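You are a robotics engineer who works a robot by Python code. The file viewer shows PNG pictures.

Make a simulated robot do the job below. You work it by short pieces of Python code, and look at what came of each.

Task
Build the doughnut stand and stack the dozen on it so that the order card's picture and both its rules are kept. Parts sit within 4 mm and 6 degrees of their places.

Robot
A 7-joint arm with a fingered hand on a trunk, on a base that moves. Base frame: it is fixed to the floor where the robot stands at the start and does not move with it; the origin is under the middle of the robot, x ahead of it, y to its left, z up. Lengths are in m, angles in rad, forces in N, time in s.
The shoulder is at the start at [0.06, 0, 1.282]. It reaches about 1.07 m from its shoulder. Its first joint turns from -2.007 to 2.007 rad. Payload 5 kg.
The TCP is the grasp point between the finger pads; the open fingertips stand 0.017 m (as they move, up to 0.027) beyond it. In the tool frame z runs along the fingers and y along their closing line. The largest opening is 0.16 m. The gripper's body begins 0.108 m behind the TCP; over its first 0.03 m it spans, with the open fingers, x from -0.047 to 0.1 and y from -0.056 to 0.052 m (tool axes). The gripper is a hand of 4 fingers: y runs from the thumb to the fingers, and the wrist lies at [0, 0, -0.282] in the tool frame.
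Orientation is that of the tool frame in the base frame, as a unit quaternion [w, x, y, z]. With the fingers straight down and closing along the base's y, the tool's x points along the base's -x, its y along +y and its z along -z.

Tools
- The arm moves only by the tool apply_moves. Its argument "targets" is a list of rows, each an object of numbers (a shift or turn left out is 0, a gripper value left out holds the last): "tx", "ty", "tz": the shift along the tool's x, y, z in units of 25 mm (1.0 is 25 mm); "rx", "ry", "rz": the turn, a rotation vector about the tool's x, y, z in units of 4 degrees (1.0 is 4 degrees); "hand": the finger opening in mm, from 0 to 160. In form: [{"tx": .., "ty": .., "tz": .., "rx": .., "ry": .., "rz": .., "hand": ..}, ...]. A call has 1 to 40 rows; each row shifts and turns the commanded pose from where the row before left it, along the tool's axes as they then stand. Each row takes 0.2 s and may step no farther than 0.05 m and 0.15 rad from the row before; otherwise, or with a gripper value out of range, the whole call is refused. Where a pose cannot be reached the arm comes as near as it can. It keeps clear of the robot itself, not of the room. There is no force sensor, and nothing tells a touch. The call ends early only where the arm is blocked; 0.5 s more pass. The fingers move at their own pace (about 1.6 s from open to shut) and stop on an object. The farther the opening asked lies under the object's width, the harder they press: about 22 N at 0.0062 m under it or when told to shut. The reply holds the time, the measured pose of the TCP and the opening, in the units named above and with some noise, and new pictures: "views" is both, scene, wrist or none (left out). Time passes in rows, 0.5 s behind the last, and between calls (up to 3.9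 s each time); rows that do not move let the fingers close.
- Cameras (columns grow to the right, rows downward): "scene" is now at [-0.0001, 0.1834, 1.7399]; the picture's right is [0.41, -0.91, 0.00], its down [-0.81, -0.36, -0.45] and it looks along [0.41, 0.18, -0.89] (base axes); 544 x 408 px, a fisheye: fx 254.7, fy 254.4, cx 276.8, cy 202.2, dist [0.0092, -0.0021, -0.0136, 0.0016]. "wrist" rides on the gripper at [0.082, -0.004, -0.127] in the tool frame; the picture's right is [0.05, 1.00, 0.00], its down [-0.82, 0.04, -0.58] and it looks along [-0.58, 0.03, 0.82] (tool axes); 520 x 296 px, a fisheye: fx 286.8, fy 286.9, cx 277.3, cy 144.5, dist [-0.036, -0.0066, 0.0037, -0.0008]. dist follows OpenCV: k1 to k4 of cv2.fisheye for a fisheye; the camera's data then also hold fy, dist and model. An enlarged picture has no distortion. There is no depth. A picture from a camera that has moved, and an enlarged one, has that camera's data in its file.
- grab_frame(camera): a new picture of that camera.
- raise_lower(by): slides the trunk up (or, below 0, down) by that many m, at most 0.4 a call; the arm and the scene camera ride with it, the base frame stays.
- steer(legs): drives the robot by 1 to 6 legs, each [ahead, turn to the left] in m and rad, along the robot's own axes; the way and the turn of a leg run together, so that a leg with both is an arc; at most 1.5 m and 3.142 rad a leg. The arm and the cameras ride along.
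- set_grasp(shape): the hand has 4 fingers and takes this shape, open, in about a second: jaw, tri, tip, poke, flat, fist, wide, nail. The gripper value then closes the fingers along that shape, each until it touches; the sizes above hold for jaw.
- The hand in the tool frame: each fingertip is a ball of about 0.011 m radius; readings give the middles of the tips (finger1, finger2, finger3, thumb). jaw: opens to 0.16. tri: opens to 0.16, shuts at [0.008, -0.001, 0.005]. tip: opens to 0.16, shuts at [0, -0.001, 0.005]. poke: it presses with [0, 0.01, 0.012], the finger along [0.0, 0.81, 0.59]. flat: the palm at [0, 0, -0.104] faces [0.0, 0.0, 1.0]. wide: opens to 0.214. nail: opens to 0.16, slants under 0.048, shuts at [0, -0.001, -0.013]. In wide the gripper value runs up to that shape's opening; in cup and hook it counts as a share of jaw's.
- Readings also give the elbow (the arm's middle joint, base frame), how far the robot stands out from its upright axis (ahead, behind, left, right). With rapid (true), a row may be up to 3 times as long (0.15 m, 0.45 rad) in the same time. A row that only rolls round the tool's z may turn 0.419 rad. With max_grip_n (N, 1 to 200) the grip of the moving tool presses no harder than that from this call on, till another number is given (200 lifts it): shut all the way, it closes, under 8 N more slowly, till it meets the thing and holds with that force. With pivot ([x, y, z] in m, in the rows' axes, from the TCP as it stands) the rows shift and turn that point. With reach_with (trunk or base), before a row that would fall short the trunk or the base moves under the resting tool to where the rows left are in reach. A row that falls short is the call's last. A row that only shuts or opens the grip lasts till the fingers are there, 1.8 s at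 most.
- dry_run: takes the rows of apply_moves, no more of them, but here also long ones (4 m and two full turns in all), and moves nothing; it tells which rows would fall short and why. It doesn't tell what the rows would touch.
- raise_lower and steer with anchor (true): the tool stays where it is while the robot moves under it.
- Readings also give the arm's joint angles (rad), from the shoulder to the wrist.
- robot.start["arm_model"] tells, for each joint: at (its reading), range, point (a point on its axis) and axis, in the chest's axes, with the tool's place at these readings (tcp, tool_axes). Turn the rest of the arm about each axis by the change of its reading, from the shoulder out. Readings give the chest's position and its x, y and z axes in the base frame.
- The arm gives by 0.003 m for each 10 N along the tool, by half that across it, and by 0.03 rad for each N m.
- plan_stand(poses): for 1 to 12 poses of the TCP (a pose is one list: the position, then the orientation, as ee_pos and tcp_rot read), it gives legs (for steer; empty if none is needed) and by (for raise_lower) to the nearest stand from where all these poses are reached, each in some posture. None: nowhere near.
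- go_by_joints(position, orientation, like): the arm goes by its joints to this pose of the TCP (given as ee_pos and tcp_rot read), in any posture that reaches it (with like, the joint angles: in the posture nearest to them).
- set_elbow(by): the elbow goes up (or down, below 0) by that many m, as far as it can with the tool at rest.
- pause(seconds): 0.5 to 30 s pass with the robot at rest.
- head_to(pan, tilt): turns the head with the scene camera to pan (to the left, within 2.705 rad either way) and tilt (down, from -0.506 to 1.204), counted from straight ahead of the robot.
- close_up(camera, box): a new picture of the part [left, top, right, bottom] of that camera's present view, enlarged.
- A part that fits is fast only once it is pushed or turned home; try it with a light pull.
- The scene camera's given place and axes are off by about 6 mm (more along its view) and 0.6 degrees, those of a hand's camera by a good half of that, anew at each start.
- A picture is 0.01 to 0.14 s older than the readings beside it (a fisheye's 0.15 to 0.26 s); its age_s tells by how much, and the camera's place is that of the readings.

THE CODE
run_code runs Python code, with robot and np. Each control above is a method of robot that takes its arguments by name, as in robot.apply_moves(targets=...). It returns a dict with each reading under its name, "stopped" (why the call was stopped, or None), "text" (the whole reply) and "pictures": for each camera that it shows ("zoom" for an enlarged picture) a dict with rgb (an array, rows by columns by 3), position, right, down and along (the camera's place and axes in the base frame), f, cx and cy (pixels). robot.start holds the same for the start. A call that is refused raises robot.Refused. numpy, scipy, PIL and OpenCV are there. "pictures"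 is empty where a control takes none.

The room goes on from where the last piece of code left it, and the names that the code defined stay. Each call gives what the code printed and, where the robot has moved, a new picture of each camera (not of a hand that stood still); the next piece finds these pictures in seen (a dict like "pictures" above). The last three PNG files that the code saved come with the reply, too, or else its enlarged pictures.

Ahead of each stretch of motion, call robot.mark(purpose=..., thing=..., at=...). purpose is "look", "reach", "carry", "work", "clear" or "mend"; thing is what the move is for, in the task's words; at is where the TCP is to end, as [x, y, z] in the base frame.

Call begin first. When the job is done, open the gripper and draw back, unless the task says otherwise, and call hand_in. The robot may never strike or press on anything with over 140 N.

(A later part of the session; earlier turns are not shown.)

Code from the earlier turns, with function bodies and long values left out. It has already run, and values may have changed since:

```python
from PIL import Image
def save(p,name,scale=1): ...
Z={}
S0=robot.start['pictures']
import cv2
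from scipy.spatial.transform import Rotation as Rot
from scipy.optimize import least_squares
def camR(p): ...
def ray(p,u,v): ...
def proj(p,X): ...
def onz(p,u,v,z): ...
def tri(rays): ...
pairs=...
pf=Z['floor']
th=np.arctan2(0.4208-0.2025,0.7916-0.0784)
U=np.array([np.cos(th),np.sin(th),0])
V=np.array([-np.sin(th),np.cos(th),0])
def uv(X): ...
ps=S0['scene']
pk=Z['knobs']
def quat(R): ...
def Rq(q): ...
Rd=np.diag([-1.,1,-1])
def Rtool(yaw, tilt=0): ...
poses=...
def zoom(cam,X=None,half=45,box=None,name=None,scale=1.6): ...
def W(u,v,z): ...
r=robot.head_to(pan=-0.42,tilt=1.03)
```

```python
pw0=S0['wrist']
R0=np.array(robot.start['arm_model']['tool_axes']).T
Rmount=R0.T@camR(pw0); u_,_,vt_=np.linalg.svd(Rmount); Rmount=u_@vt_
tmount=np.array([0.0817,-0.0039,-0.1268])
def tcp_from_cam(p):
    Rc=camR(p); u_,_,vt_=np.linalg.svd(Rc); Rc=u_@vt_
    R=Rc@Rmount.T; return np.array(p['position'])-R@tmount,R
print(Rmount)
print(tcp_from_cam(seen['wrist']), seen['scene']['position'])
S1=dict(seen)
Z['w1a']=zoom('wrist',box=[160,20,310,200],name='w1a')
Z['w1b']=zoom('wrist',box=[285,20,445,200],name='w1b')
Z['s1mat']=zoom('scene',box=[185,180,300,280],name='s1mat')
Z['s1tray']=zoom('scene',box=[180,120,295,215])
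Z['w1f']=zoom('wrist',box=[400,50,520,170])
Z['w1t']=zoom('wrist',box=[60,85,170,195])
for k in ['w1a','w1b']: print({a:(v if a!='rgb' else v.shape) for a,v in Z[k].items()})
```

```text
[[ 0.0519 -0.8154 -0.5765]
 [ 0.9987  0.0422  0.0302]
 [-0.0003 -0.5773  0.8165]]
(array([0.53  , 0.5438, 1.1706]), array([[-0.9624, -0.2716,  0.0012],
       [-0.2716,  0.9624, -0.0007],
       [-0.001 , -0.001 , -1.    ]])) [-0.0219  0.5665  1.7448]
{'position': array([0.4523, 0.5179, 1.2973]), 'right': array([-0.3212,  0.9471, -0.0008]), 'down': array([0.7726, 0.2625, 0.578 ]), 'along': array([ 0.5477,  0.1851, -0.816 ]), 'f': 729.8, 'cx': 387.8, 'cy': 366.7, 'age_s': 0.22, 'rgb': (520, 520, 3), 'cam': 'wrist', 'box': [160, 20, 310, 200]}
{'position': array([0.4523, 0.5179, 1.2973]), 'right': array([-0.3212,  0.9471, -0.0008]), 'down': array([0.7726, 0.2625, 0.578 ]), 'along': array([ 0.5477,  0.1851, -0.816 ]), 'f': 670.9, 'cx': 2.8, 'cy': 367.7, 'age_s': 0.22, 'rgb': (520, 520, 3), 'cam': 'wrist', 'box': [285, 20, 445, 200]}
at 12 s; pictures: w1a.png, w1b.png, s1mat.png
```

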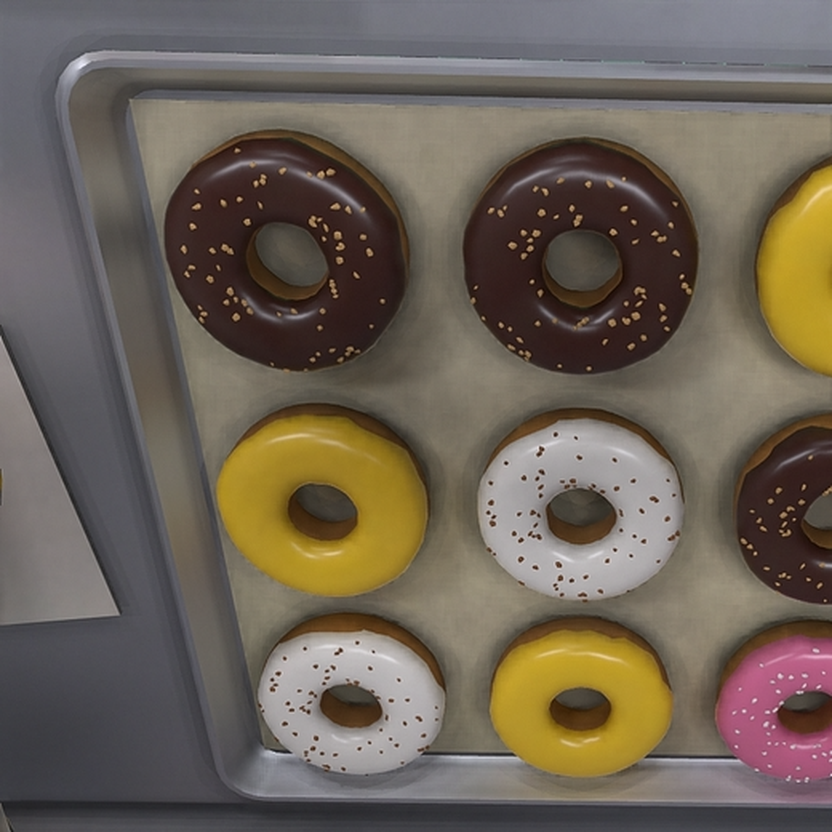

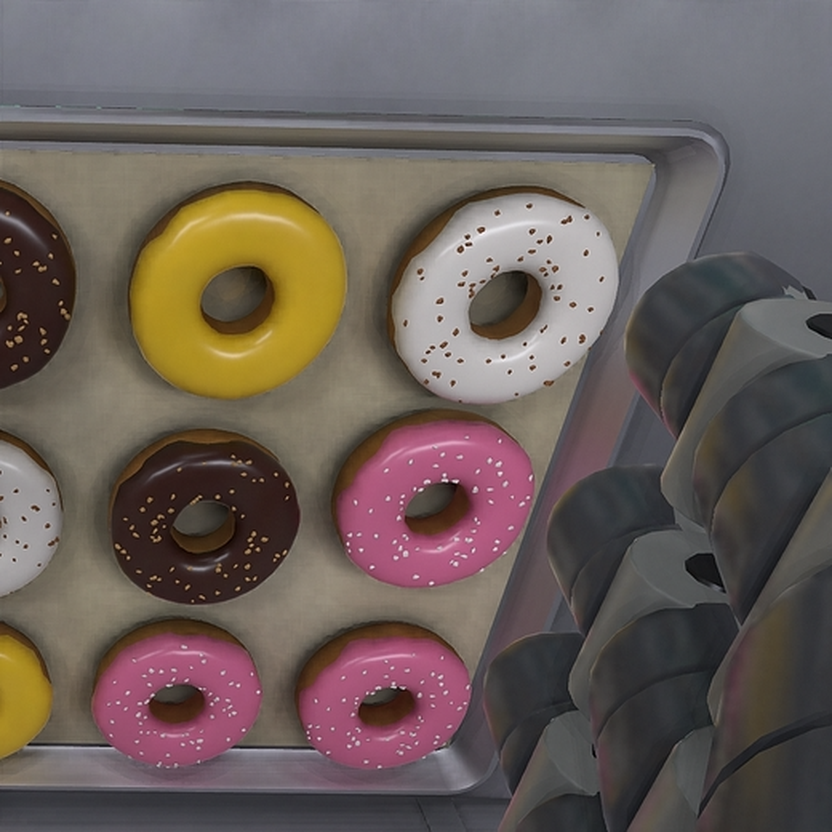

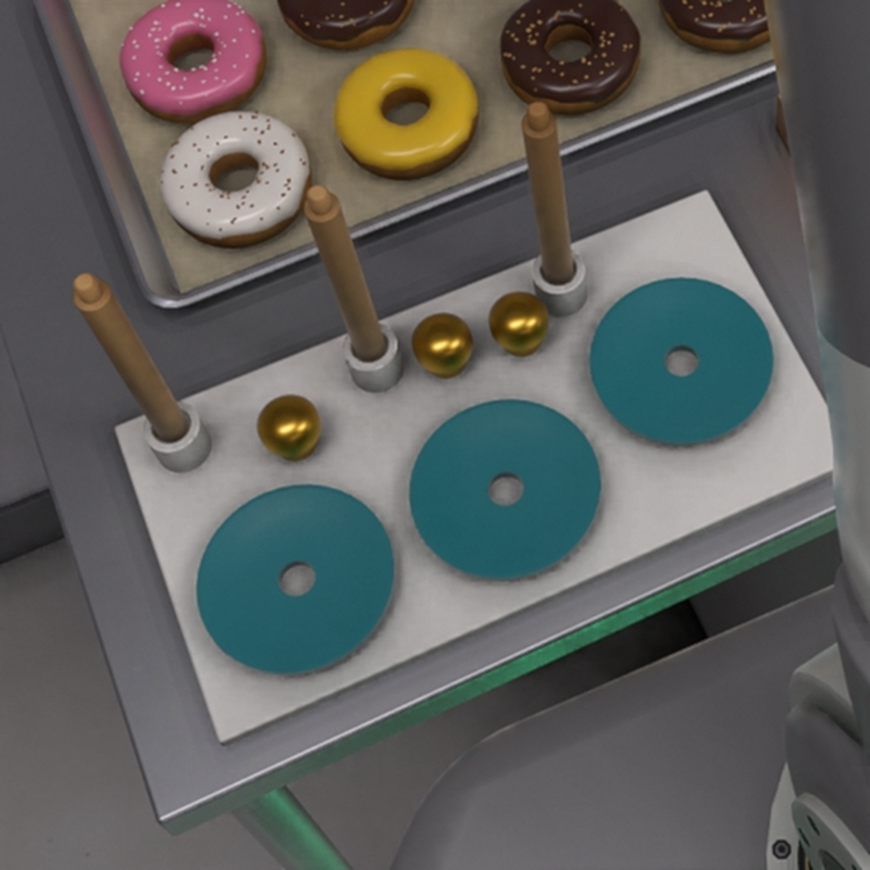

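```python
for k in ['card','tray','parts','board','knobs','floor','hand']: Z[k]['cam']='scene'
for k in ['wboard','wcard']: Z[k]['cam']='wrist'
for k in ['card','tray','parts','board','knobs','floor','hand','wboard','wcard','sau0','trayL','trayR']: Z[k]['stand']=0
CAL={'scene':np.zeros(6),'wrist':np.zeros(6),'base':np.zeros(3)}
def corr(p,cal=None):
    cal=cal or CAL
    d=cal[p['cam']]; R=camR(p); u_,_,vt_=np.linalg.svd(R); R=u_@vt_
    o=np.array(p['position'])+R@d[:3]; R=R@Rot.from_rotvec(d[3:]).as_matrix()
    if p.get('stand',1)==0:
        b=cal['base']; Rb=Rot.from_euler('z',b[2]).as_matrix(); o=Rb@o+np.array([b[0],b[1],0]); R=Rb@R
    q=dict(p); q.update(position=o,right=R[:,0],down=R[:,1],along=R[:,2]); return q
OBS=[]
def add(view,feats,s=1.6,sig=1.0):
    for n,(a,b) in feats.items(): OBS.append((view,n,(a+0.5)/s-0.5,(b+0.5)/s-0.5,sig))
add('s1mat',dict(s1=(297,579),s2=(505,489),s3=(682,361),p1=(87,285),p2=(318,196),p3=(538,112),k1=(289,426),k2=(442,344),k3=(519,323),mBR=(707,191),mFL=(222,741),W3=(234,172),Y3=(406,106),C2=(570,43),P3=(191,51)))
add('sau0',dict(s1=(179,422),s2=(428,450),s3=(694,422),p3=(564,35),k1=(267,273),k2=(466,274),k3=(554,292),mBR=(864,267),mFL=(12,535)))
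add('knobs',dict(p2=(261,52),p3=(650,91)))
add('parts',dict(p1=(68,121)),s=1)
add('trayL',dict(P1=(419,255),P2=(652,274),P3=(369,450),C1=(610,449),W3=(311,616),Y3=(562,639),C2=(814,660)),sig=1.5)
add('trayR',dict(Y1=(369,224),W1=(619,247),W2=(333,411),Y2=(592,433),C3=(563,638),C2=(293,613),pBR=(749,216)),sig=1.5)
add('w1a',dict(C3=(287,261),C2=(582,268),Y2=(323,512),W2=(581,517),W1=(351,706),Y1=(580,708)),sig=1.5)
add('w1b',dict(Y3=(237,300),W3=(505,305),C1=(204,527),P3=(437,509),P2=(177,704),P1=(386,707)),sig=1.5)
add('w1a',dict(pBR=(264,751)),sig=2)
add('board',{k:v[0] for k,v in pairs.items() if k!='choc'})
add('wboard',{k:v[1] for k,v in pairs.items() if k!='choc'})
add('wboard',dict(C3=(624,635),W2=(736,730)),sig=1.5)
def bundle(OBS,verbose=True,basesig=(0.001,0.001,0.001),extra=None):
    names=sorted({o[1] for o in OBS if sum(1 for q in OBS if q[1]==o[1])>1})
    ob=[o for o in OBS if o[1] in names]
    views=sorted({o[0] for o in ob})
    cv={k:corr(Z[k]) for k in views}
    X0=np.array([tri([ray(cv[o[0]],o[2],o[3]) for o in ob if o[1]==n])[0] for n in names])
    idx={n:i for i,n in enumerate(names)}
    grp={k:(np.array([idx[o[1]] for o in ob if o[0]==k]),np.array([o[2:4] for o in ob if o[0]==k]),np.array([o[4] for o in ob if o[0]==k])) for k in views}
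    def unpack(x): return {'scene':x[:6],'wrist':x[6:12],'base':x[12:15]},x[15:].reshape(-1,3)
    pri=np.array([.004,.004,.007,.007,.007,.007,.0025,.0025,.004,.004,.004,.004,*basesig])
    def f(x):
        cal,X=unpack(x); res=[x[:15]/pri]
        for k in views:
            i,uvs,s=grp[k]; res.append(((proj(corr(Z[k],cal),X[i])-uvs)/s[:,None]).ravel())
        if extra: res.append(extra(cal,{n:X[idx[n]] for n in names}))
        return np.concatenate(res)
    x0=np.concatenate([CAL['scene'],CAL['wrist'],CAL['base'],X0.ravel()])
    s=least_squares(f,x0,loss='soft_l1',f_scale=1.5,x_scale=0.001)
    cal,X=unpack(s.x)
    C=np.linalg.inv(s.jac.T@s.jac); sd=np.sqrt(np.diag(C))
    if verbose:
        for k,sl in (('scene',slice(0,6)),('wrist',slice(6,12)),('base',slice(12,15))): print(k,cal[k],'+-',sd[sl])
        for k in views:
            i,uvs,sg=grp[k]; e=proj(corr(Z[k],cal),X[i])-uvs; print(k,len(i),'rms px',np.sqrt((e**2).mean()).round(2),'mean',e.mean(0).round(2))
    return cal,{n:X[idx[n]] for n in names},{n:sd[15+3*idx[n]:18+3*idx[n]] for n in names}
cal,PT,SD=bundle(OBS)
CAL.update(cal)
for n in PT: print(n,PT[n],SD[n],uv(PT[n]))
```

```text
scene [-0.0028  0.0057 -0.0066 -0.0051  0.004  -0.0005] +- [0.0032 0.0039 0.0037 0.0037 0.0032 0.0029]
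wrist [0.0009 0.0006 0.0013 0.0013 0.0021 0.0009] +- [0.0016 0.0021 0.0033 0.0036 0.003  0.002 ]
base [-0.0003  0.     -0.0002] +- [0.0008 0.001  0.0009]
board 8 rms px 0.14 mean [0.02 0.05]
knobs 2 rms px 0.62 mean [-0.1   0.81]
parts 1 rms px 0.13 mean [-0.06  0.17]
s1mat 15 rms px 0.37 mean [-0.02 -0.02]
sau0 9 rms px 0.34 mean [ 0.02 -0.2 ]
trayL 7 rms px 0.37 mean [ 0.03 -0.08]
trayR 7 rms px 0.27 mean [ 0.02 -0.1 ]
w1a 7 rms px 0.58 mean [-0.04 -0.25]
w1b 6 rms px 0.23 mean [0.05 0.04]
wboard 10 rms px 0.22 mean [0.03 0.  ]
A [0.4893 0.3678 0.9178] [0.0024 0.0019 0.004 ] [0.5756 0.2084 0.9178]
B [0.5181 0.2615 0.9188] [0.0025 0.0019 0.0041] [0.5719 0.0984 0.9188]
C [0.5473 0.1557 0.9194] [0.0027 0.0019 0.0044] [ 0.5689 -0.0113  0.9194]
C1 [0.6563 0.6784 0.9063] [0.0043 0.0034 0.007 ] [0.8262 0.4566 0.9063]
C2 [0.5912 0.5524 0.9069] [0.0022 0.0016 0.0043] [0.727  0.3552 0.9069]
C3 [0.6217 0.4564 0.9065] [0.0025 0.0018 0.004 ] [0.7281 0.2544 0.9065]
P1 [0.7243 0.8086 0.9021] [0.009  0.0087 0.0121] [0.9292 0.5612 0.9021]
P2 [0.7517 0.7088 0.9065] [0.0097 0.0065 0.0118] [0.9262 0.4578 0.9065]
P3 [0.616  0.7682 0.9066] [0.0025 0.0023 0.0048] [0.8138 0.5542 0.9066]
W1 [0.8131 0.5164 0.9058] [0.0048 0.0023 0.0056] [0.9286 0.2558 0.9058]
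W2 [0.6874 0.5829 0.9057] [0.0029 0.002  0.0044] [0.8279 0.3562 0.9057]
W3 [0.5307 0.745  0.9056] [0.0022 0.0019 0.0044] [0.7255 0.557  0.9056]
Y1 [0.7797 0.6117 0.9091] [0.0061 0.0031 0.0071] [0.9245 0.3567 0.9091]
Y2 [0.7171 0.4864 0.9069] [0.0035 0.002  0.0049] [0.8281 0.2552 0.9069]
Y3 [0.5612 0.6484 0.9058] [0.0022 0.0017 0.0045] [0.7264 0.4558 0.9058]
botFR [0.5058 0.0823 0.8864] [0.0026 0.0019 0.0047] [ 0.5078 -0.0694  0.8864]
cornBL [0.5306 0.4406 0.9187] [0.0026 0.002  0.0041] [0.6363 0.266  0.9187]
cornBR [0.6192 0.114  0.9212] [0.0031 0.002  0.0047] [ 0.6254 -0.0722  0.9212]
cornFR [0.5046 0.0822 0.9218] [0.0026 0.0019 0.0046] [ 0.5066 -0.0691  0.9218]
k1 [0.3694 0.7185 0.9118] [0.0022 0.0018 0.0048] [0.5635 0.579  0.9118]
k2 [0.4048 0.6388 0.9113] [0.0021 0.0016 0.0047] [0.5741 0.4924 0.9113]
k3 [0.4113 0.5982 0.9125] [0.002  0.0016 0.0047] [0.5684 0.4516 0.9125]
mBR [0.4898 0.4873 0.8927] [0.0022 0.0015 0.0048] [0.611  0.3226 0.8927]
mFL [0.2217 0.7586 0.8898] [0.0021 0.0019 0.005 ] [0.434  0.6605 0.8898]
p1 [0.3737 0.7744 1.0689] [0.0023 0.002  0.0044] [0.5839 0.6311 1.0689]
p2 [0.4052 0.6749 1.0687] [0.002  0.0018 0.0041] [0.585  0.5267 1.0687]
p3 [0.4358 0.5743 1.0686] [0.0018 0.0016 0.0041] [0.5848 0.4216 1.0686]
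pBR [0.8713 0.4824 0.8857] [0.0057 0.0025 0.0061] [0.9744 0.2062 0.8857]
s1 [0.2939 0.7196 0.8984] [0.0021 0.0018 0.0048] [0.4917 0.602  0.8984]
s2 [0.3258 0.6145 0.8987] [0.0019 0.0015 0.0047] [0.4914 0.4922 0.8987]
s3 [0.3837 0.5164 0.9002] [0.0019 0.0014 0.0047] [0.518  0.3815 0.9002]
tabl [0.4172 0.0763 0.8837] [0.0022 0.0018 0.0045] [ 0.4213 -0.0492  0.8837]
at 12 s; pictures: none, as the robot has not moved
```

```python
from scipy.spatial.transform import Slerp
ST={}
def upd(r):
    ST['r']=r; ST['p']=np.array(r['ee_pos']); ST['tips']=np.array(r['fingertips']); ST['w']=r['grip_width']
    if r.get('stopped'): print('STOPPED:',r['stopped'])
def measured():
    p=robot.grab_frame(camera='wrist')['pictures']['wrist']; return tcp_from_cam(p)
def mkrows(poses,hands=None,start=None):
    p,R=start or (ST['cp'],ST['cR']); rows=[]
    for i,(q,Q) in enumerate(poses):
        t=R.T@(q-p)/0.025; w=Rot.from_matrix(R.T@Q).as_rotvec()/np.radians(4)
        row=dict(tx=float(t[0]),ty=float(t[1]),tz=float(t[2]),rx=float(w[0]),ry=float(w[1]),rz=float(w[2]))
        if hands is not None and hands[i] is not None: row['hand']=float(hands[i])
        rows.append(row); p,R=q,Q
    return rows
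def path(pts,R1=None,vmax=0.04,wmax=0.13,blend=0.04,rot=(0,1),start=None,ease=True,nmin=1):
    """smooth path through pts (corners rounded), the turn spread over the share rot of the way"""
    p0,R0_=start or (ST['cp'],ST['cR']); R1=R0_ if R1 is None else R1
    P=[np.array(p0,float)]+[np.array(q,float) for q in pts]
    dense=[P[0]]
    for i in range(1,len(P)-1):
        a,b,c=P[i-1],P[i],P[i+1]; la,lc=np.linalg.norm(b-a),np.linalg.norm(c-b)
        bl=blend[i-1] if hasattr(blend,'__len__') else blend
        d=min(bl,la*(0.5 if i>1 else 0.95),lc*(0.5 if i<len(P)-2 else 0.95))
        s=b+(a-b)/la*d; e=b+(c-b)/lc*d
        for t in np.linspace(0,1,20): dense.append((1-t)**2*s+2*t*(1-t)*b+t*t*e)
    dense.append(P[-1]); dense=np.array(dense)
    s=np.concatenate([[0],np.cumsum(np.linalg.norm(np.diff(dense,axis=0),axis=1)+1e-12)]); L=s[-1]
    rv=Rot.from_matrix(R0_.T@R1).as_rotvec(); ang=np.linalg.norm(rv)
    def prof(t):
        if not ease: return t
        a=0.25; v=1/(1-a)
        return np.where(t<a,v*t*t/(2*a),np.where(t>1-a,1-v*(1-t)**2/(2*a),v*(t-a/2)))
    n=nmin
    while True:
        f=prof(np.arange(n+1)/n); g=np.clip((f-rot[0])/(rot[1]-rot[0]),0,1)
        if np.diff(f).max()*L<=vmax and np.diff(g).max()*ang<=wmax: break
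        n+=1
    return [(np.array([np.interp(f[i]*L,s,dense[:,k]) for k in range(3)]),R0_@Rot.from_rotvec(rv*g[i]).as_matrix()) for i in range(1,n+1)]
def run(poses,hand=None,quiet=False,**kw):
    if hand is None or np.isscalar(hand): hands=[hand]+[None]*(len(poses)-1)
    else: hands=hand
    for i in range(0,len(poses),40):
        r=robot.apply_moves(targets=mkrows(poses[i:i+40],hands[i:i+40]),**kw); upd(r)
        ST['cp'],ST['cR']=poses[i:i+40][-1]
        if r.get('stopped'): print(r['text']); break
    p,R=measured(); ST['mp'],ST['mR']=p,R
    if not quiet: print('t',r['time_s'],'rows',len(poses),'tcp uvz',uv(p),'err mm',(1000*uv(p-ST['cp'])).round(1),'read mm',(1000*uv(ST['p']-ST['cp'])).round(1),'rot err deg',np.degrees(Rot.from_matrix(ST['cR'].T@R).as_rotvec()).round(2),'w',r['grip_width'],'q',r['joint angles'])
    return r
def dry(poses): print(robot.dry_run(targets=mkrows(poses[:40]))['text'])
robot.mark(purpose='reach',thing='post',at=[0.436,0.574,1.014])
r=robot.set_grasp(shape='tip'); upd(r); print(r['text'])
ST['cp'],ST['cR']=measured(); print(ST['cp'],ST['cR'])
Rpost=Rtool(th-np.pi/2); print(Rpost)
P=path([[0.4358,0.5743,1.115]],Rpost); print(len(P)); dry(P)
```

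```text
time_s: 12.6
ee_pos: [0.5297, 0.5448, 1.1707]
tcp_rot: [0.0, -0.137, 0.991, 0.0]
grip_width: 0.1597
shape: tip
fingertips: [[0.0304, 0.1237, -0.0142], [-0.0009, 0.09, 0.0056], [-0.03, 0.1235, -0.0134], [0.0003, -0.0933, 0.0033]]
joint angles: [-0.157, 0.246, -0.283, 1.957, -0.218, 1.114, -2.039]
elbow: [0.1868, 0.504, 1.6477]
trunk travel left (down, up): [-0.891, 0.099]
robot x, y, heading: [0.0088, 0.441, 0.274]
stands out: [0.592, 0.302, 0.345, 0.345]
chest position: [0.0081, 0.4436, 1.2827]
chest axes: [[0.9623, 0.2721, -0.0001], [-0.2721, 0.9623, 0.0], [0.0, 0.0001, 1.0]]
head pan, tilt: [-0.421, 1.031]
[0.53   0.5438 1.1706] [[-0.9624 -0.2716  0.0011]
 [-0.2716  0.9624 -0.0005]
 [-0.0009 -0.0008 -1.    ]]
[[-0.2927  0.9562  0.    ]
 [ 0.9562  0.2927  0.    ]
 [ 0.      0.     -1.    ]]
16
every row is in reach
fingertips at the last pose, as now bent (base frame): [[0.545, 0.64, 1.129], [0.522, 0.601, 1.109], [0.563, 0.583, 1.129], [0.347, 0.548, 1.111]]
at 13 s; pictures: scene, wrist
```

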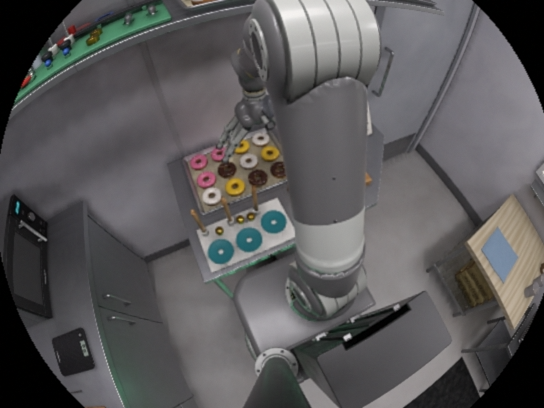

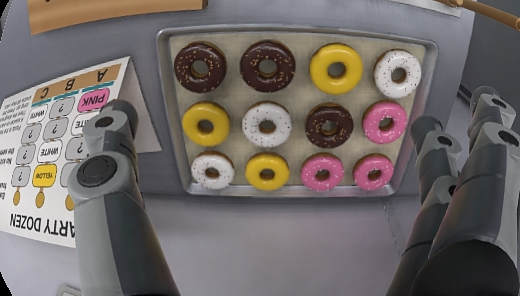

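```python
ST['cR']=Rtool(np.arctan2(0.2718,0.9624))
P=path([[0.4358,0.5743,1.115]],Rpost)
run(P,hand=50)
print(ST['tips'])
Z['w2post']=zoom('wrist',box=[200,40,360,200],name='w2post')
Z['s2hand']=zoom('scene',box=[170,110,310,250],name='s2hand')
```

```text
t 16.3 rows 16 tcp uvz [0.587  0.4215 1.1155] err mm [ 2.2 -0.1  0.5] read mm [0.1 0.1 0. ] rot err deg [0.01 0.06 0.03] w 0.0497 q [-0.417, 0.152, -0.41, 2.258, -0.138, 0.867, -0.305]
[[ 0.0297  0.1253 -0.015 ]
 [-0.0002  0.035   0.0056]
 [-0.0299  0.1251 -0.0151]
 [ 0.0001 -0.0384  0.0035]]
at 16 s; pictures: scene, wrist, w2post.png, s2hand.png
```

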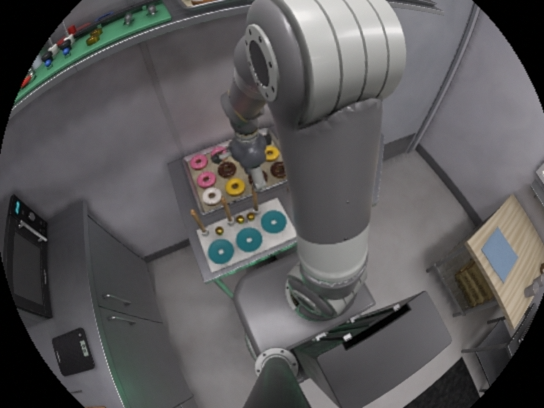

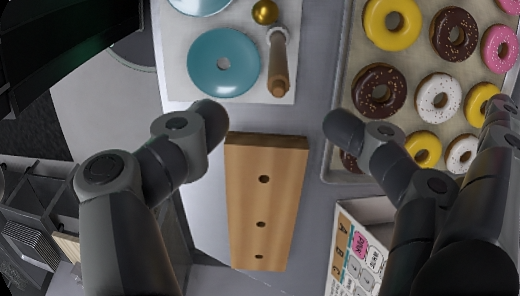

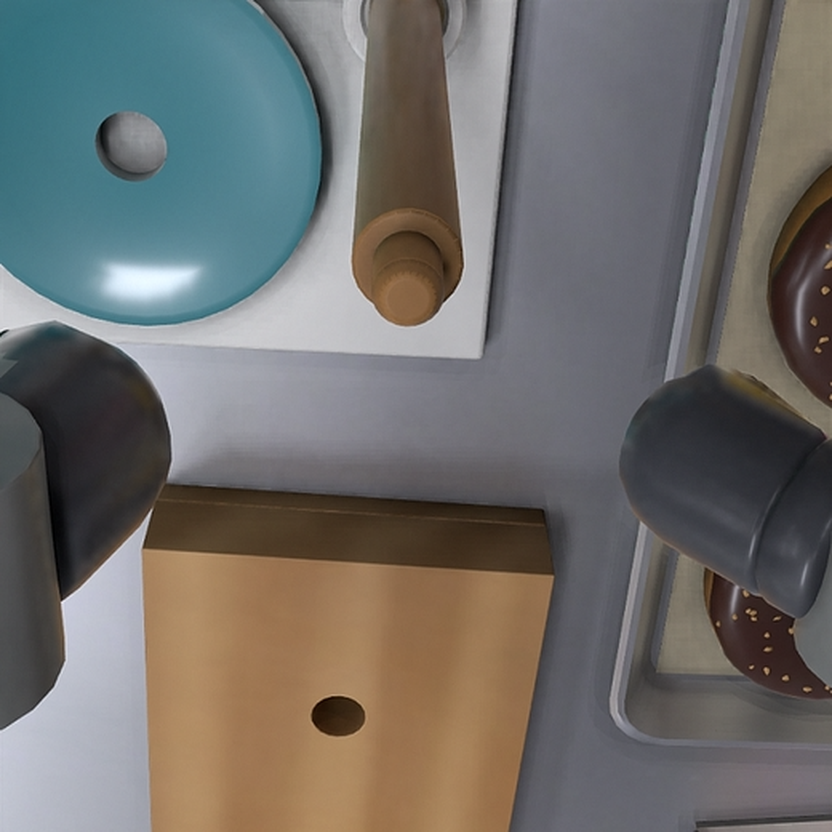

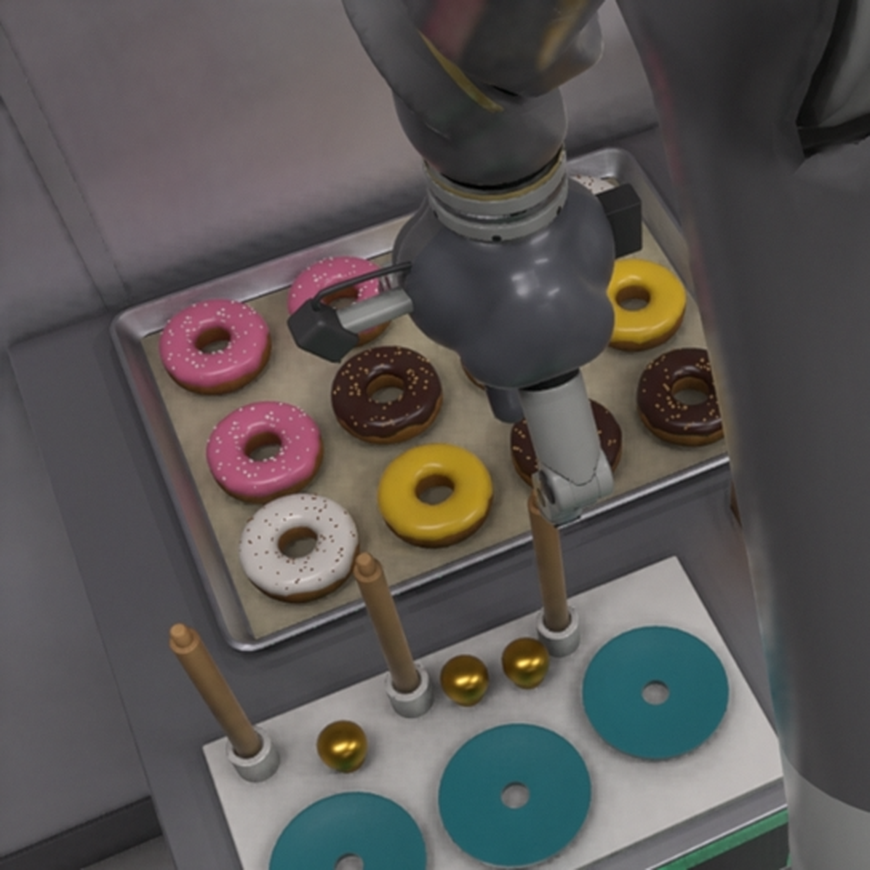

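```python
AM=robot.start['arm_model']
def fk(q,chest,axes):
    T=np.eye(4); pts=[]
    for qi,a,p,ax in zip(q,AM['at'],AM['point'],AM['axis']):
        ax=np.array(ax)/np.linalg.norm(ax); R=Rot.from_rotvec(ax*(qi-a)).as_matrix(); M=np.eye(4); M[:3,:3]=R; M[:3,3]=np.array(p)-R@np.array(p)
        pts.append((T@np.append(p,1))[:3]); T=T@M
    C=np.array(axes).T
    return np.array(chest)+C@(T@np.append(AM['tcp'],1))[:3],C@T[:3,:3]@np.array(AM['tool_axes']).T,[np.array(chest)+C@x for x in pts]
r=ST['r']; print(r['text'])
print(fk(r['joint angles'],r['chest position'],r['chest axes'])[:2])
print(seen['wrist']['position'],Z['w2post']['position'],tcp_from_cam(seen['wrist']),seen['scene']['position'],seen['scene']['along'],S1['scene']['along'])
Z['w2board']=zoom('wrist',box=[205,160,325,280],name='w2board')
Z['w2tray']=zoom('wrist',box=[340,0,500,130],name='w2tray')
Z['w2mat']=zoom('wrist',box=[180,0,300,110],name='w2mat')
```

```text
time_s: 16.3
ee_pos: [0.4359, 0.5744, 1.115]
tcp_rot: [0.0, 0.595, 0.804, 0.0]
grip_width: 0.0497
shape: tip
fingertips: [[0.0297, 0.1253, -0.015], [-0.0002, 0.035, 0.0056], [-0.0299, 0.1251, -0.0151], [0.0001, -0.0384, 0.0035]]
joint angles: [-0.417, 0.152, -0.41, 2.258, -0.138, 0.867, -0.305]
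elbow: [0.1493, 0.5068, 1.661]
joints allow a turn about the tool's z of: [5.411, -2.793]
trunk travel left (down, up): [-0.891, 0.099]
robot x, y, heading: [0.0088, 0.441, 0.274]
stands out: [0.588, 0.302, 0.345, 0.345]
chest position: [0.0079, 0.4436, 1.2827]
chest axes: [[0.9623, 0.2721, 0.0001], [-0.2721, 0.9623, -0.0001], [-0.0001, 0.0, 1.0]]
head pan, tilt: [-0.421, 1.031]
(array([0.4365, 0.5766, 1.116 ]), array([[-0.2942,  0.9558,  0.0016],
       [ 0.9558,  0.2942,  0.0008],
       [ 0.0002,  0.0017, -1.    ]]))
[0.4104 0.6517 1.2424] [0.4104 0.6517 1.2424] (array([0.4379, 0.5748, 1.1155]), array([[-0.2922,  0.9564, -0.0005],
       [ 0.9564,  0.2922,  0.0009],
       [ 0.0011, -0.0002, -1.    ]])) [-0.0222  0.5664  1.7448] [ 0.509  -0.074  -0.8576] [ 0.5088 -0.074  -0.8577]
at 16 s; pictures: w2board.png, w2tray.png, w2mat.png
```

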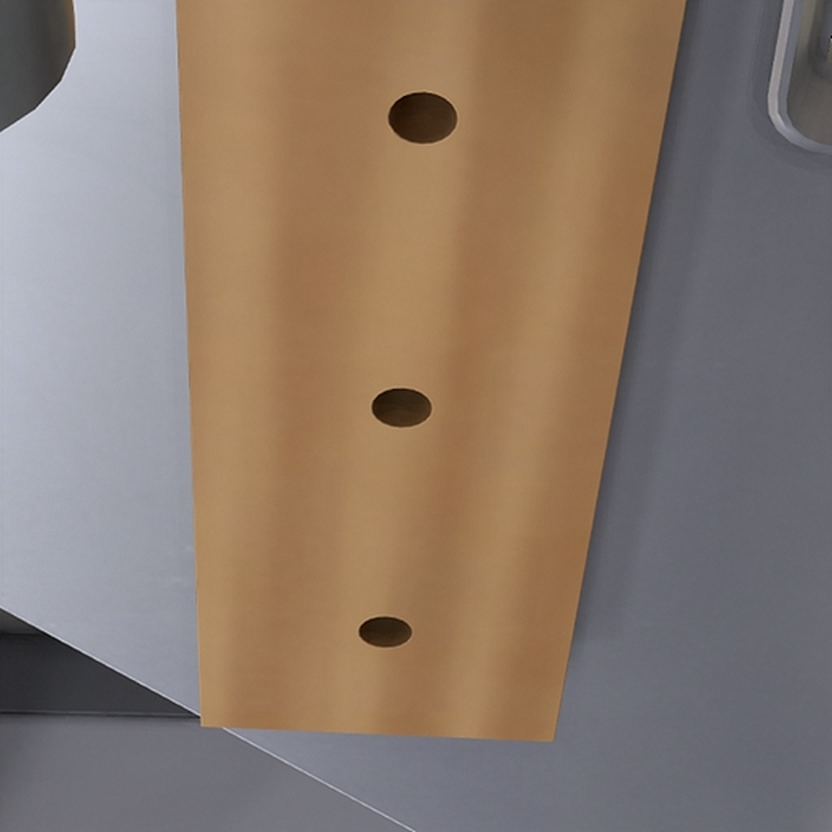

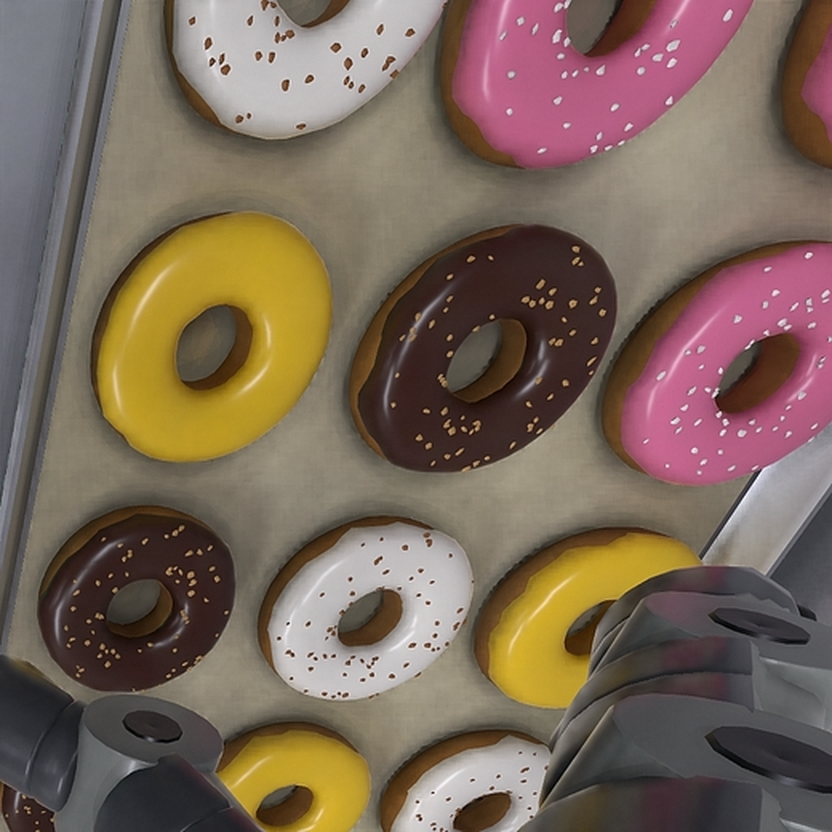

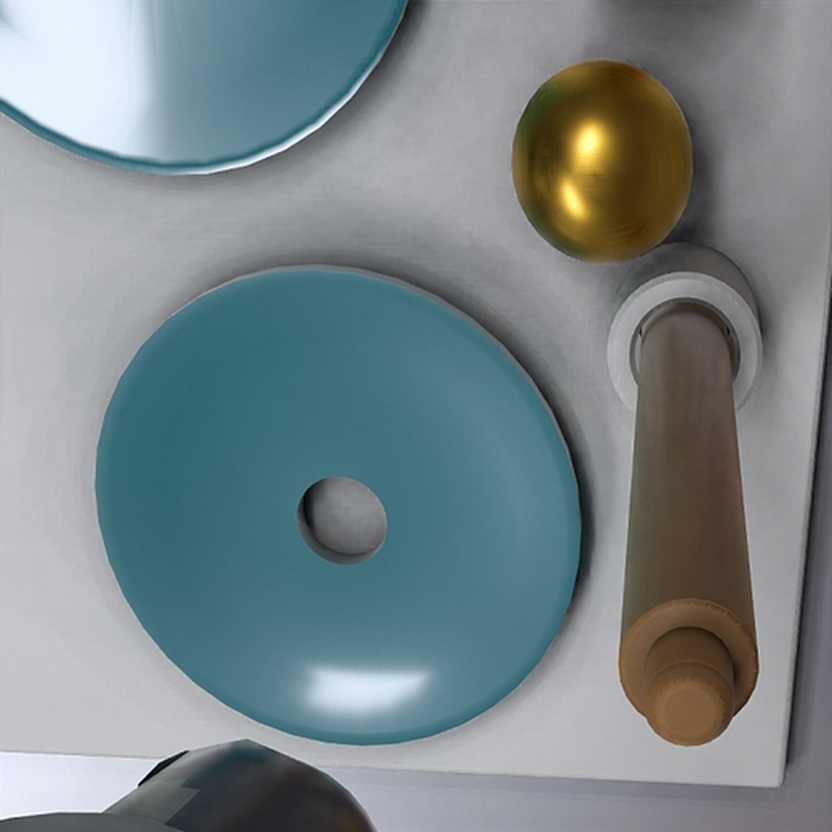

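```python
POSE={}
def logpose(name):
    POSE[name]=dict(cam=(ST['mp'].copy(),ST['mR'].copy()),read=ST['p'].copy(),cmd=(ST['cp'].copy(),ST['cR'].copy()),r=ST['r'])
logpose('w2')
add('w2board',dict(A=(422.5,117.5),B=(401.5,407.5),C=(385.5,631.5),cornFR=(201,726),cornBR=(553,741)))
add('w2post',dict(A=(338,716),cornBL=(553,574),s3=(131,146),mBR=(482,358)))
add('w2mat',dict(k3=(602,161),p3=(686,709)),sig=2)
add('w2tray',dict(Y3=(214,347),C1=(486,361),C2=(139,607),W2=(370,620),P2=(758,373)),sig=3)
cal,PT,SD=bundle(OBS); CAL.update(cal)
for n in ['A','B','C','p3','p2','p1','k3','s3','mBR','cornBL','cornFR','cornBR','botFR','C2','Y3']: print(n,PT[n],SD[n],uv(PT[n]))
```

```text
scene [-0.003   0.0059 -0.0048 -0.0042  0.0054  0.0022] +- [0.0027 0.0029 0.0035 0.0026 0.0027 0.0018]
wrist [-0.0014  0.0014  0.0045  0.0013  0.0006  0.0024] +- [0.001  0.0021 0.003  0.0024 0.0021 0.0013]
base [-0.001  -0.0018 -0.0002] +- [0.0007 0.0008 0.0008]
board 8 rms px 0.33 mean [0.08 0.11]
knobs 2 rms px 0.69 mean [-0.17  0.9 ]
parts 1 rms px 0.19 mean [-0.08  0.26]
s1mat 15 rms px 0.43 mean [-0.11 -0.11]
sau0 9 rms px 0.34 mean [ 0.11 -0.19]
trayL 7 rms px 0.37 mean [-0.01 -0.01]
trayR 7 rms px 0.29 mean [ 0.1  -0.13]
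w1a 7 rms px 0.6 mean [ 0.  -0.3]
w1b 6 rms px 0.27 mean [0.02 0.16]
w2board 5 rms px 0.16 mean [-0. -0.]
w2mat 2 rms px 0.29 mean [-0.06 -0.13]
w2post 4 rms px 0.22 mean [-0.07 -0.09]
w2tray 5 rms px 1.03 mean [-0.7   0.51]
wboard 10 rms px 0.31 mean [0.08 0.04]
A [0.4921 0.3652 0.9141] [0.0006 0.0008 0.0036] [0.5774 0.2052 0.9141]
B [0.521  0.2589 0.9147] [0.0006 0.001  0.0036] [0.5739 0.0951 0.9147]
C [0.5501 0.1526 0.915 ] [0.0007 0.0011 0.0037] [ 0.5707 -0.0151  0.915 ]
p3 [0.4385 0.5728 1.0657] [0.0007 0.0007 0.0036] [0.5869 0.4194 1.0657]
p2 [0.4084 0.674  1.0655] [0.0011 0.0012 0.0039] [0.5878 0.5249 1.0655]
p1 [0.377  0.7738 1.0657] [0.0014 0.0015 0.0041] [0.587  0.6296 1.0657]
k3 [0.4147 0.5971 0.9085] [0.0007 0.0006 0.0038] [0.5713 0.4496 0.9085]
s3 [0.3864 0.5151 0.8965] [0.0006 0.0006 0.0036] [0.5203 0.3795 0.8965]
mBR [0.4941 0.4858 0.8878] [0.0007 0.0007 0.0037] [0.6146 0.32   0.8878]
cornBL [0.534  0.4392 0.914 ] [0.0006 0.0007 0.0036] [0.6392 0.2636 0.914 ]
cornFR [0.5078 0.0793 0.9154] [0.0008 0.0011 0.0038] [ 0.5087 -0.0728  0.9154]
cornBR [0.6232 0.1108 0.9154] [0.0008 0.0011 0.0038] [ 0.6284 -0.0764  0.9154]
botFR [0.5086 0.0791 0.8809] [0.0011 0.0012 0.0041] [ 0.5095 -0.0732  0.8809]
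C2 [0.5953 0.5509 0.9026] [0.0012 0.0007 0.0041] [0.7304 0.3525 0.9026]
Y3 [0.5653 0.6474 0.9016] [0.0012 0.0009 0.0042] [0.73   0.4536 0.9016]
at 16 s; pictures: none, as the robot has not moved
```

```python
def camtool(p,cal=None):
    """the wrist picture's camera in the tool frame"""
    q=dict(p); q.update(position=tmount,right=Rmount[:,0],down=Rmount[:,1],along=Rmount[:,2],stand=1,cam='wrist'); return corr(q,cal)
def sph_outline(c,X,r,n=60):
    o=np.array(c['position']); d=X-o; L=np.linalg.norm(d); d/=L
    a=np.cross(d,[0.3,0.5,0.81]); a/=np.linalg.norm(a); b=np.cross(d,a); t=np.linspace(0,2*np.pi,n)
    return X-d*r*r/L+(np.outer(np.cos(t),a)+np.outer(np.sin(t),b))*r*np.sqrt(1-r*r/L/L)
def circ(X,r,n=60,ax=(0,0,1)):
    ax=np.array(ax,float); ax/=np.linalg.norm(ax); a=np.cross(ax,[0,1,0.01]); a/=np.linalg.norm(a); b=np.cross(ax,a)
    t=np.linspace(0,2*np.pi,n); return np.array(X)+r*(np.outer(np.cos(t),a)+np.outer(np.sin(t),b))
def overlay(z,curves,name,scale=1.6,c=None,gain=1.0):
    c=c or corr(z)
    im=cv2.resize(np.clip(np.asarray(z['rgb']).astype(float)*gain,0,255).astype(np.uint8),None,fx=scale,fy=scale,interpolation=cv2.INTER_CUBIC).copy()
    cols=[(255,0,0),(0,255,0),(0,120,255),(255,255,0),(255,0,255),(0,255,255)]
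    for i,cu in enumerate(curves):
        q=(proj(c,cu)+0.5)*scale-0.5
        if len(q)==1: cv2.drawMarker(im,tuple(int(v) for v in q[0].round()),cols[i%6],cv2.MARKER_CROSS,12,1)
        else: cv2.polylines(im,[(q*16).round().astype(np.int32)],False,cols[i%6],1,cv2.LINE_AA,4)
    Image.fromarray(im).save(name+'.png')
Z['w2fing']=zoom('wrist',box=[170,60,390,200])
c=camtool(Z['w2fing'])
overlay(Z['w2fing'],[sph_outline(c,t,0.011) for t in ST['tips'][[1,3]]],'o1',c=c,scale=2,gain=1.5)
c=camtool(Z['w1f'])
overlay(Z['w1f'],[sph_outline(c,np.array(t),0.011) for t in [[0.03,0.09,0.0056],[0,0.09,0.0056],[-0.03,0.09,0.0056]]],'o2',c=c,gain=1.5)
c=camtool(Z['w1t'])
overlay(Z['w1t'],[sph_outline(c,np.array(t),0.011) for t in [[0,-0.0925,0.0037]]],'o3',c=c,gain=1.5)
```

```text
at 16 s; pictures: o1.png, o2.png, o3.png
```

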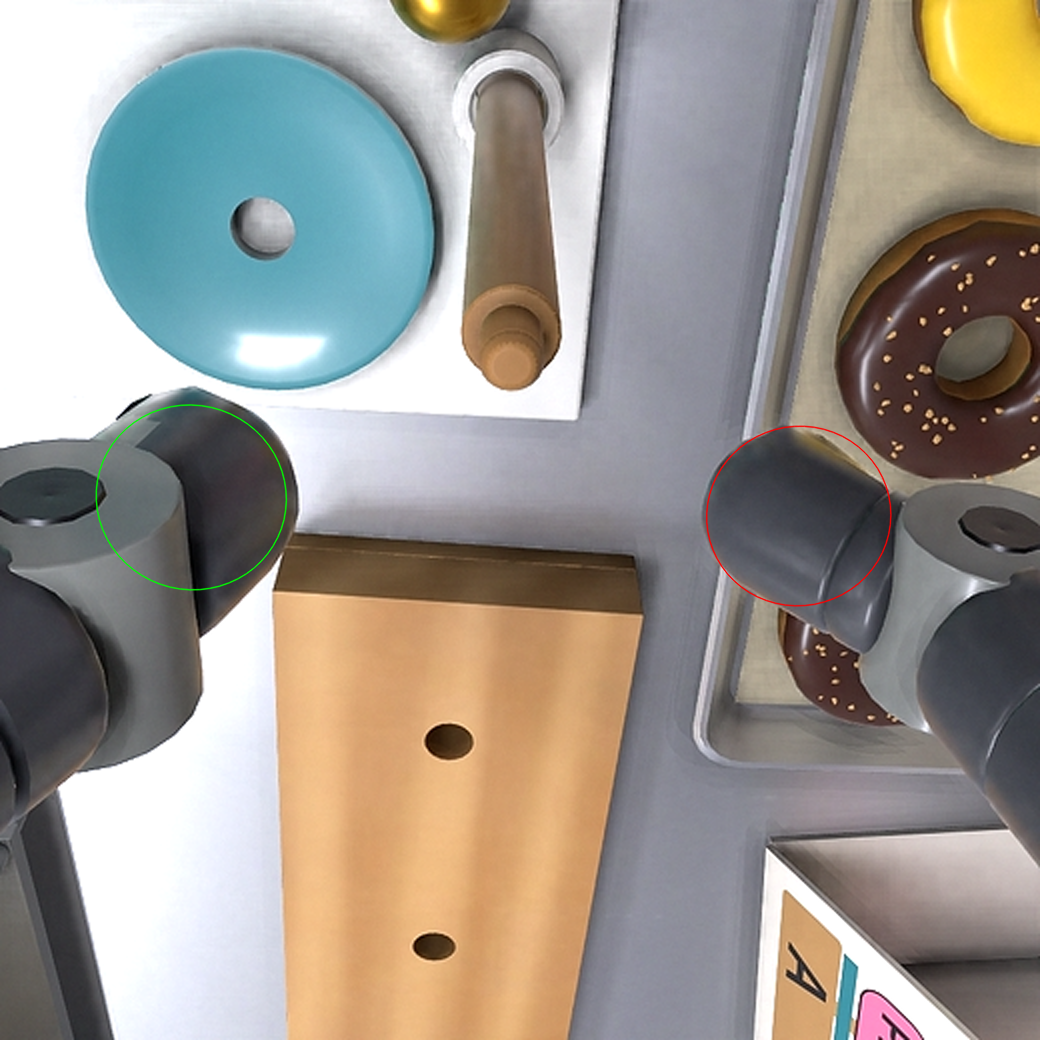

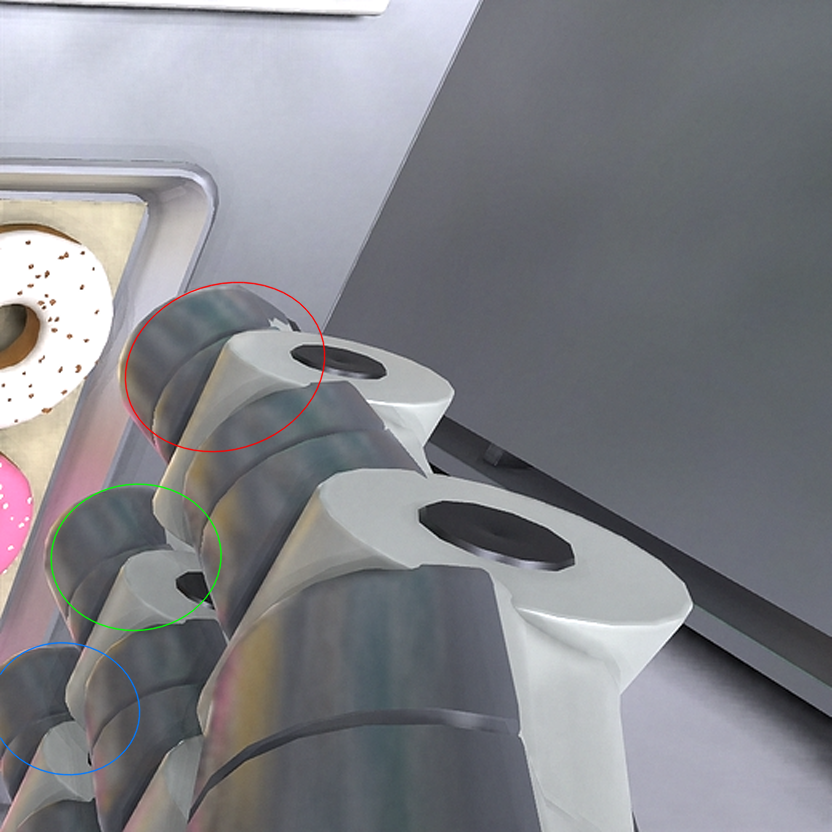

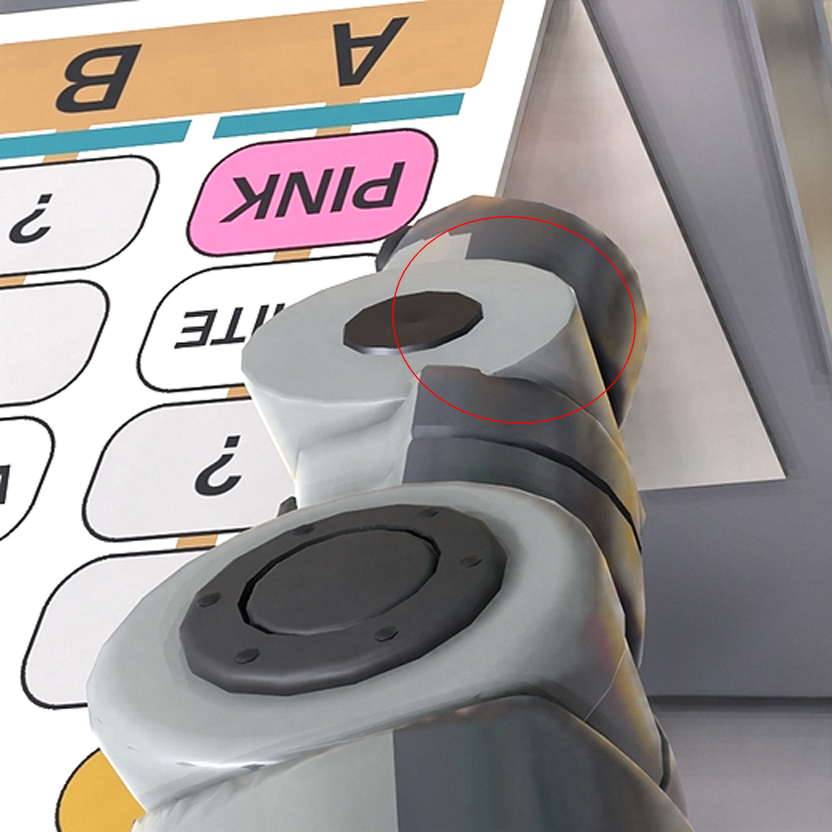

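```python
from scipy.ndimage import map_coordinates, gaussian_filter
def edges(z,c,curve3,normals_from=None,span=5,sign=0,sig=0.8,closed=True,chan=None):
    """strongest colour edge along the normal of a projected curve"""
    im=np.asarray(z['rgb']).astype(float)
    im=np.stack([gaussian_filter(im[...,k],sig) for k in range(3)],-1)
    if chan is not None: im=(im@np.array(chan,float))[...,None]
    q=proj(c,curve3); t=np.gradient(q,axis=0); t/=np.linalg.norm(t,axis=1)[:,None]; n=np.stack([t[:,1],-t[:,0]],1)
    s=np.arange(-span,span+.01,0.25); out=[];st=[]
    for qi,ni in zip(q,n):
        P=qi+np.outer(s,ni)
        if P.min()<2 or P[:,0].max()>im.shape[1]-3 or P[:,1].max()>im.shape[0]-3: out.append([np.nan]*2); st.append(0); continue
        pr=np.stack([map_coordinates(im[...,k],[P[:,1],P[:,0]],order=3,prefilter=False) for k in range(im.shape[2])],1)
        g=np.linalg.norm(np.gradient(pr,axis=0),axis=1)*4; j=int(np.argmax(g[2:-2]))+2
        d=0.5*(g[j-1]-g[j+1])/(g[j-1]-2*g[j]+g[j+1]-1e-9); d=np.clip(d,-1,1)
        out.append(qi+(s[j]+0.25*d)*ni); st.append(g[j])
    return np.array(out),np.array(st)
def fitcircle(z,X,r,c=None,span=5,arc=None,fixr=False,it=3,chan=None,minst=2):
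    """horizontal circle at height X[2]: centre and radius from its edge"""
    c=c or corr(z); X=np.array(X,float)
    for k in range(it):
        cu=circ(X,r,73)
        e,s=edges(z,c,cu,span=span if k==0 else max(2.5,span/2),chan=chan); ok=s>minst
        if arc is not None: ok&=arc(cu-X)
        P=np.array([onz(c,a,b,X[2]) for a,b in e[ok]])[:,:2]
        f=lambda x:(np.linalg.norm(P-x[:2],axis=1)-(r if fixr else x[2]))*1000
        so=least_squares(f,[X[0],X[1],r],loss='cauchy',f_scale=0.25); X[:2]=so.x[:2]; r=r if fixr else so.x[2]
    return X,r,np.median(np.abs(so.fun))
for v in ['w2board','wboard','board']:
    for h in 'ABC':
        X,r_,e=fitcircle(Z[v],[*PT[h][:2],0.9145],0.008); print(v,h,uv(X),round(r_*2000,2),round(e,2))
z=Z['w2mat']; p3=PT['p3']
overlay(z,[circ(p3,0.0032),circ(p3-[0,0,0.011],0.007),circ([p3[0],p3[1],0.908],0.007),circ([p3[0],p3[1],0.908],0.0125),circ([*PT['s3'][:2],0.899],0.048),sph_outline(corr(z),PT['k3'],0.014)],'o1',scale=2)
```

```text
w2board A [0.5773 0.2055 0.9145] 17.02 0.02
w2board B [0.5738 0.0948 0.9145] 17.01 0.03
w2board C [ 0.5704 -0.016   0.9145] 16.92 0.04
wboard A [0.5776 0.2047 0.9145] 16.8 0.03
wboard B [0.5742 0.0949 0.9145] 16.84 0.03
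wboard C [ 0.5709 -0.0151  0.9145] 16.87 0.03
board A [0.5775 0.2058 0.9145] 16.61 0.04
board B [0.5742 0.0954 0.9145] 16.66 0.03
board C [ 0.5708 -0.015   0.9145] 16.69 0.03
at 16 s; pictures: o1.png
```

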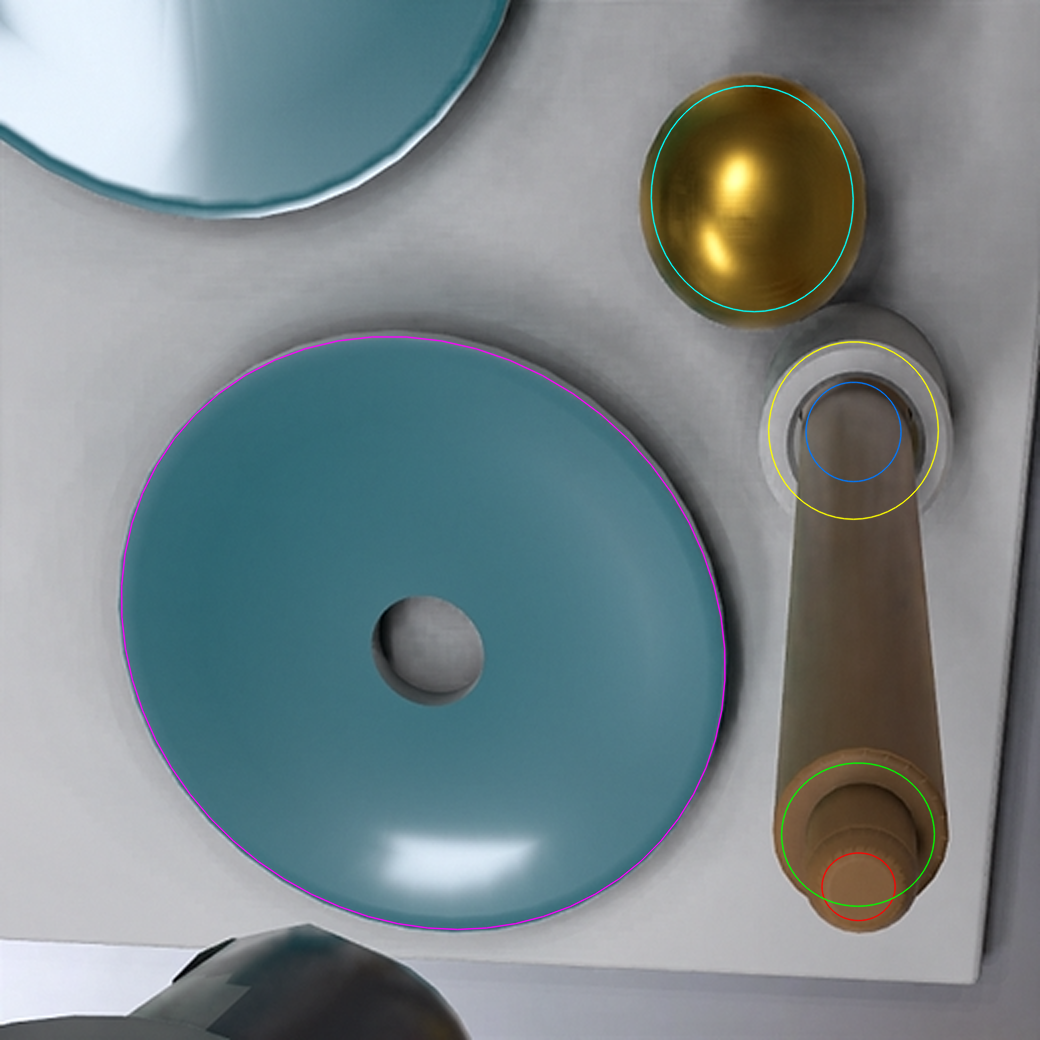

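```python
Rg=Rpost@Rot.from_euler('x',-2.5,degrees=True).as_matrix()
PINCH=np.array([0,-0.0009,0.0046])
off=ST['cp']-ST['mp']   # commanded minus camera-frame position at this view
tgt=W(0.5872+0.00035,0.4195,1.006)+off-Rg@PINCH
print(tgt,uv(tgt))
robot.mark(purpose='reach',thing='post',at=tgt.tolist())
run(path([np.array([tgt[0],tgt[1],1.08]),tgt],Rg,vmax=0.025,rot=(0,0.6)),hand=36); logpose('w3')
print(ST['tips'])
Z['w3post']=zoom('wrist',box=[190,20,370,260],name='w3post',scale=2)
Z['w3a']=zoom('wrist',box=[225,20,335,130],name='w3a')
```

```text
[0.4376 0.5728 1.0101] [0.5861 0.4196 1.0101]
t 18.0 rows 6 tcp uvz [0.5866 0.4212 1.0086] err mm [ 0.5  1.6 -1.5] read mm [ 0.2  1.5 -1. ] rot err deg [ 0.06 -0.13 -0.02] w 0.0355 q [-0.346, 0.38, -0.344, 2.342, 0.187, 0.48, -0.398]
[[ 0.0297  0.1253 -0.015 ]
 [ 0.      0.0276  0.0061]
 [-0.0307  0.1239 -0.0144]
 [-0.0003 -0.0306  0.0036]]
at 18 s; pictures: scene, wrist, w3post.png, w3a.png
```

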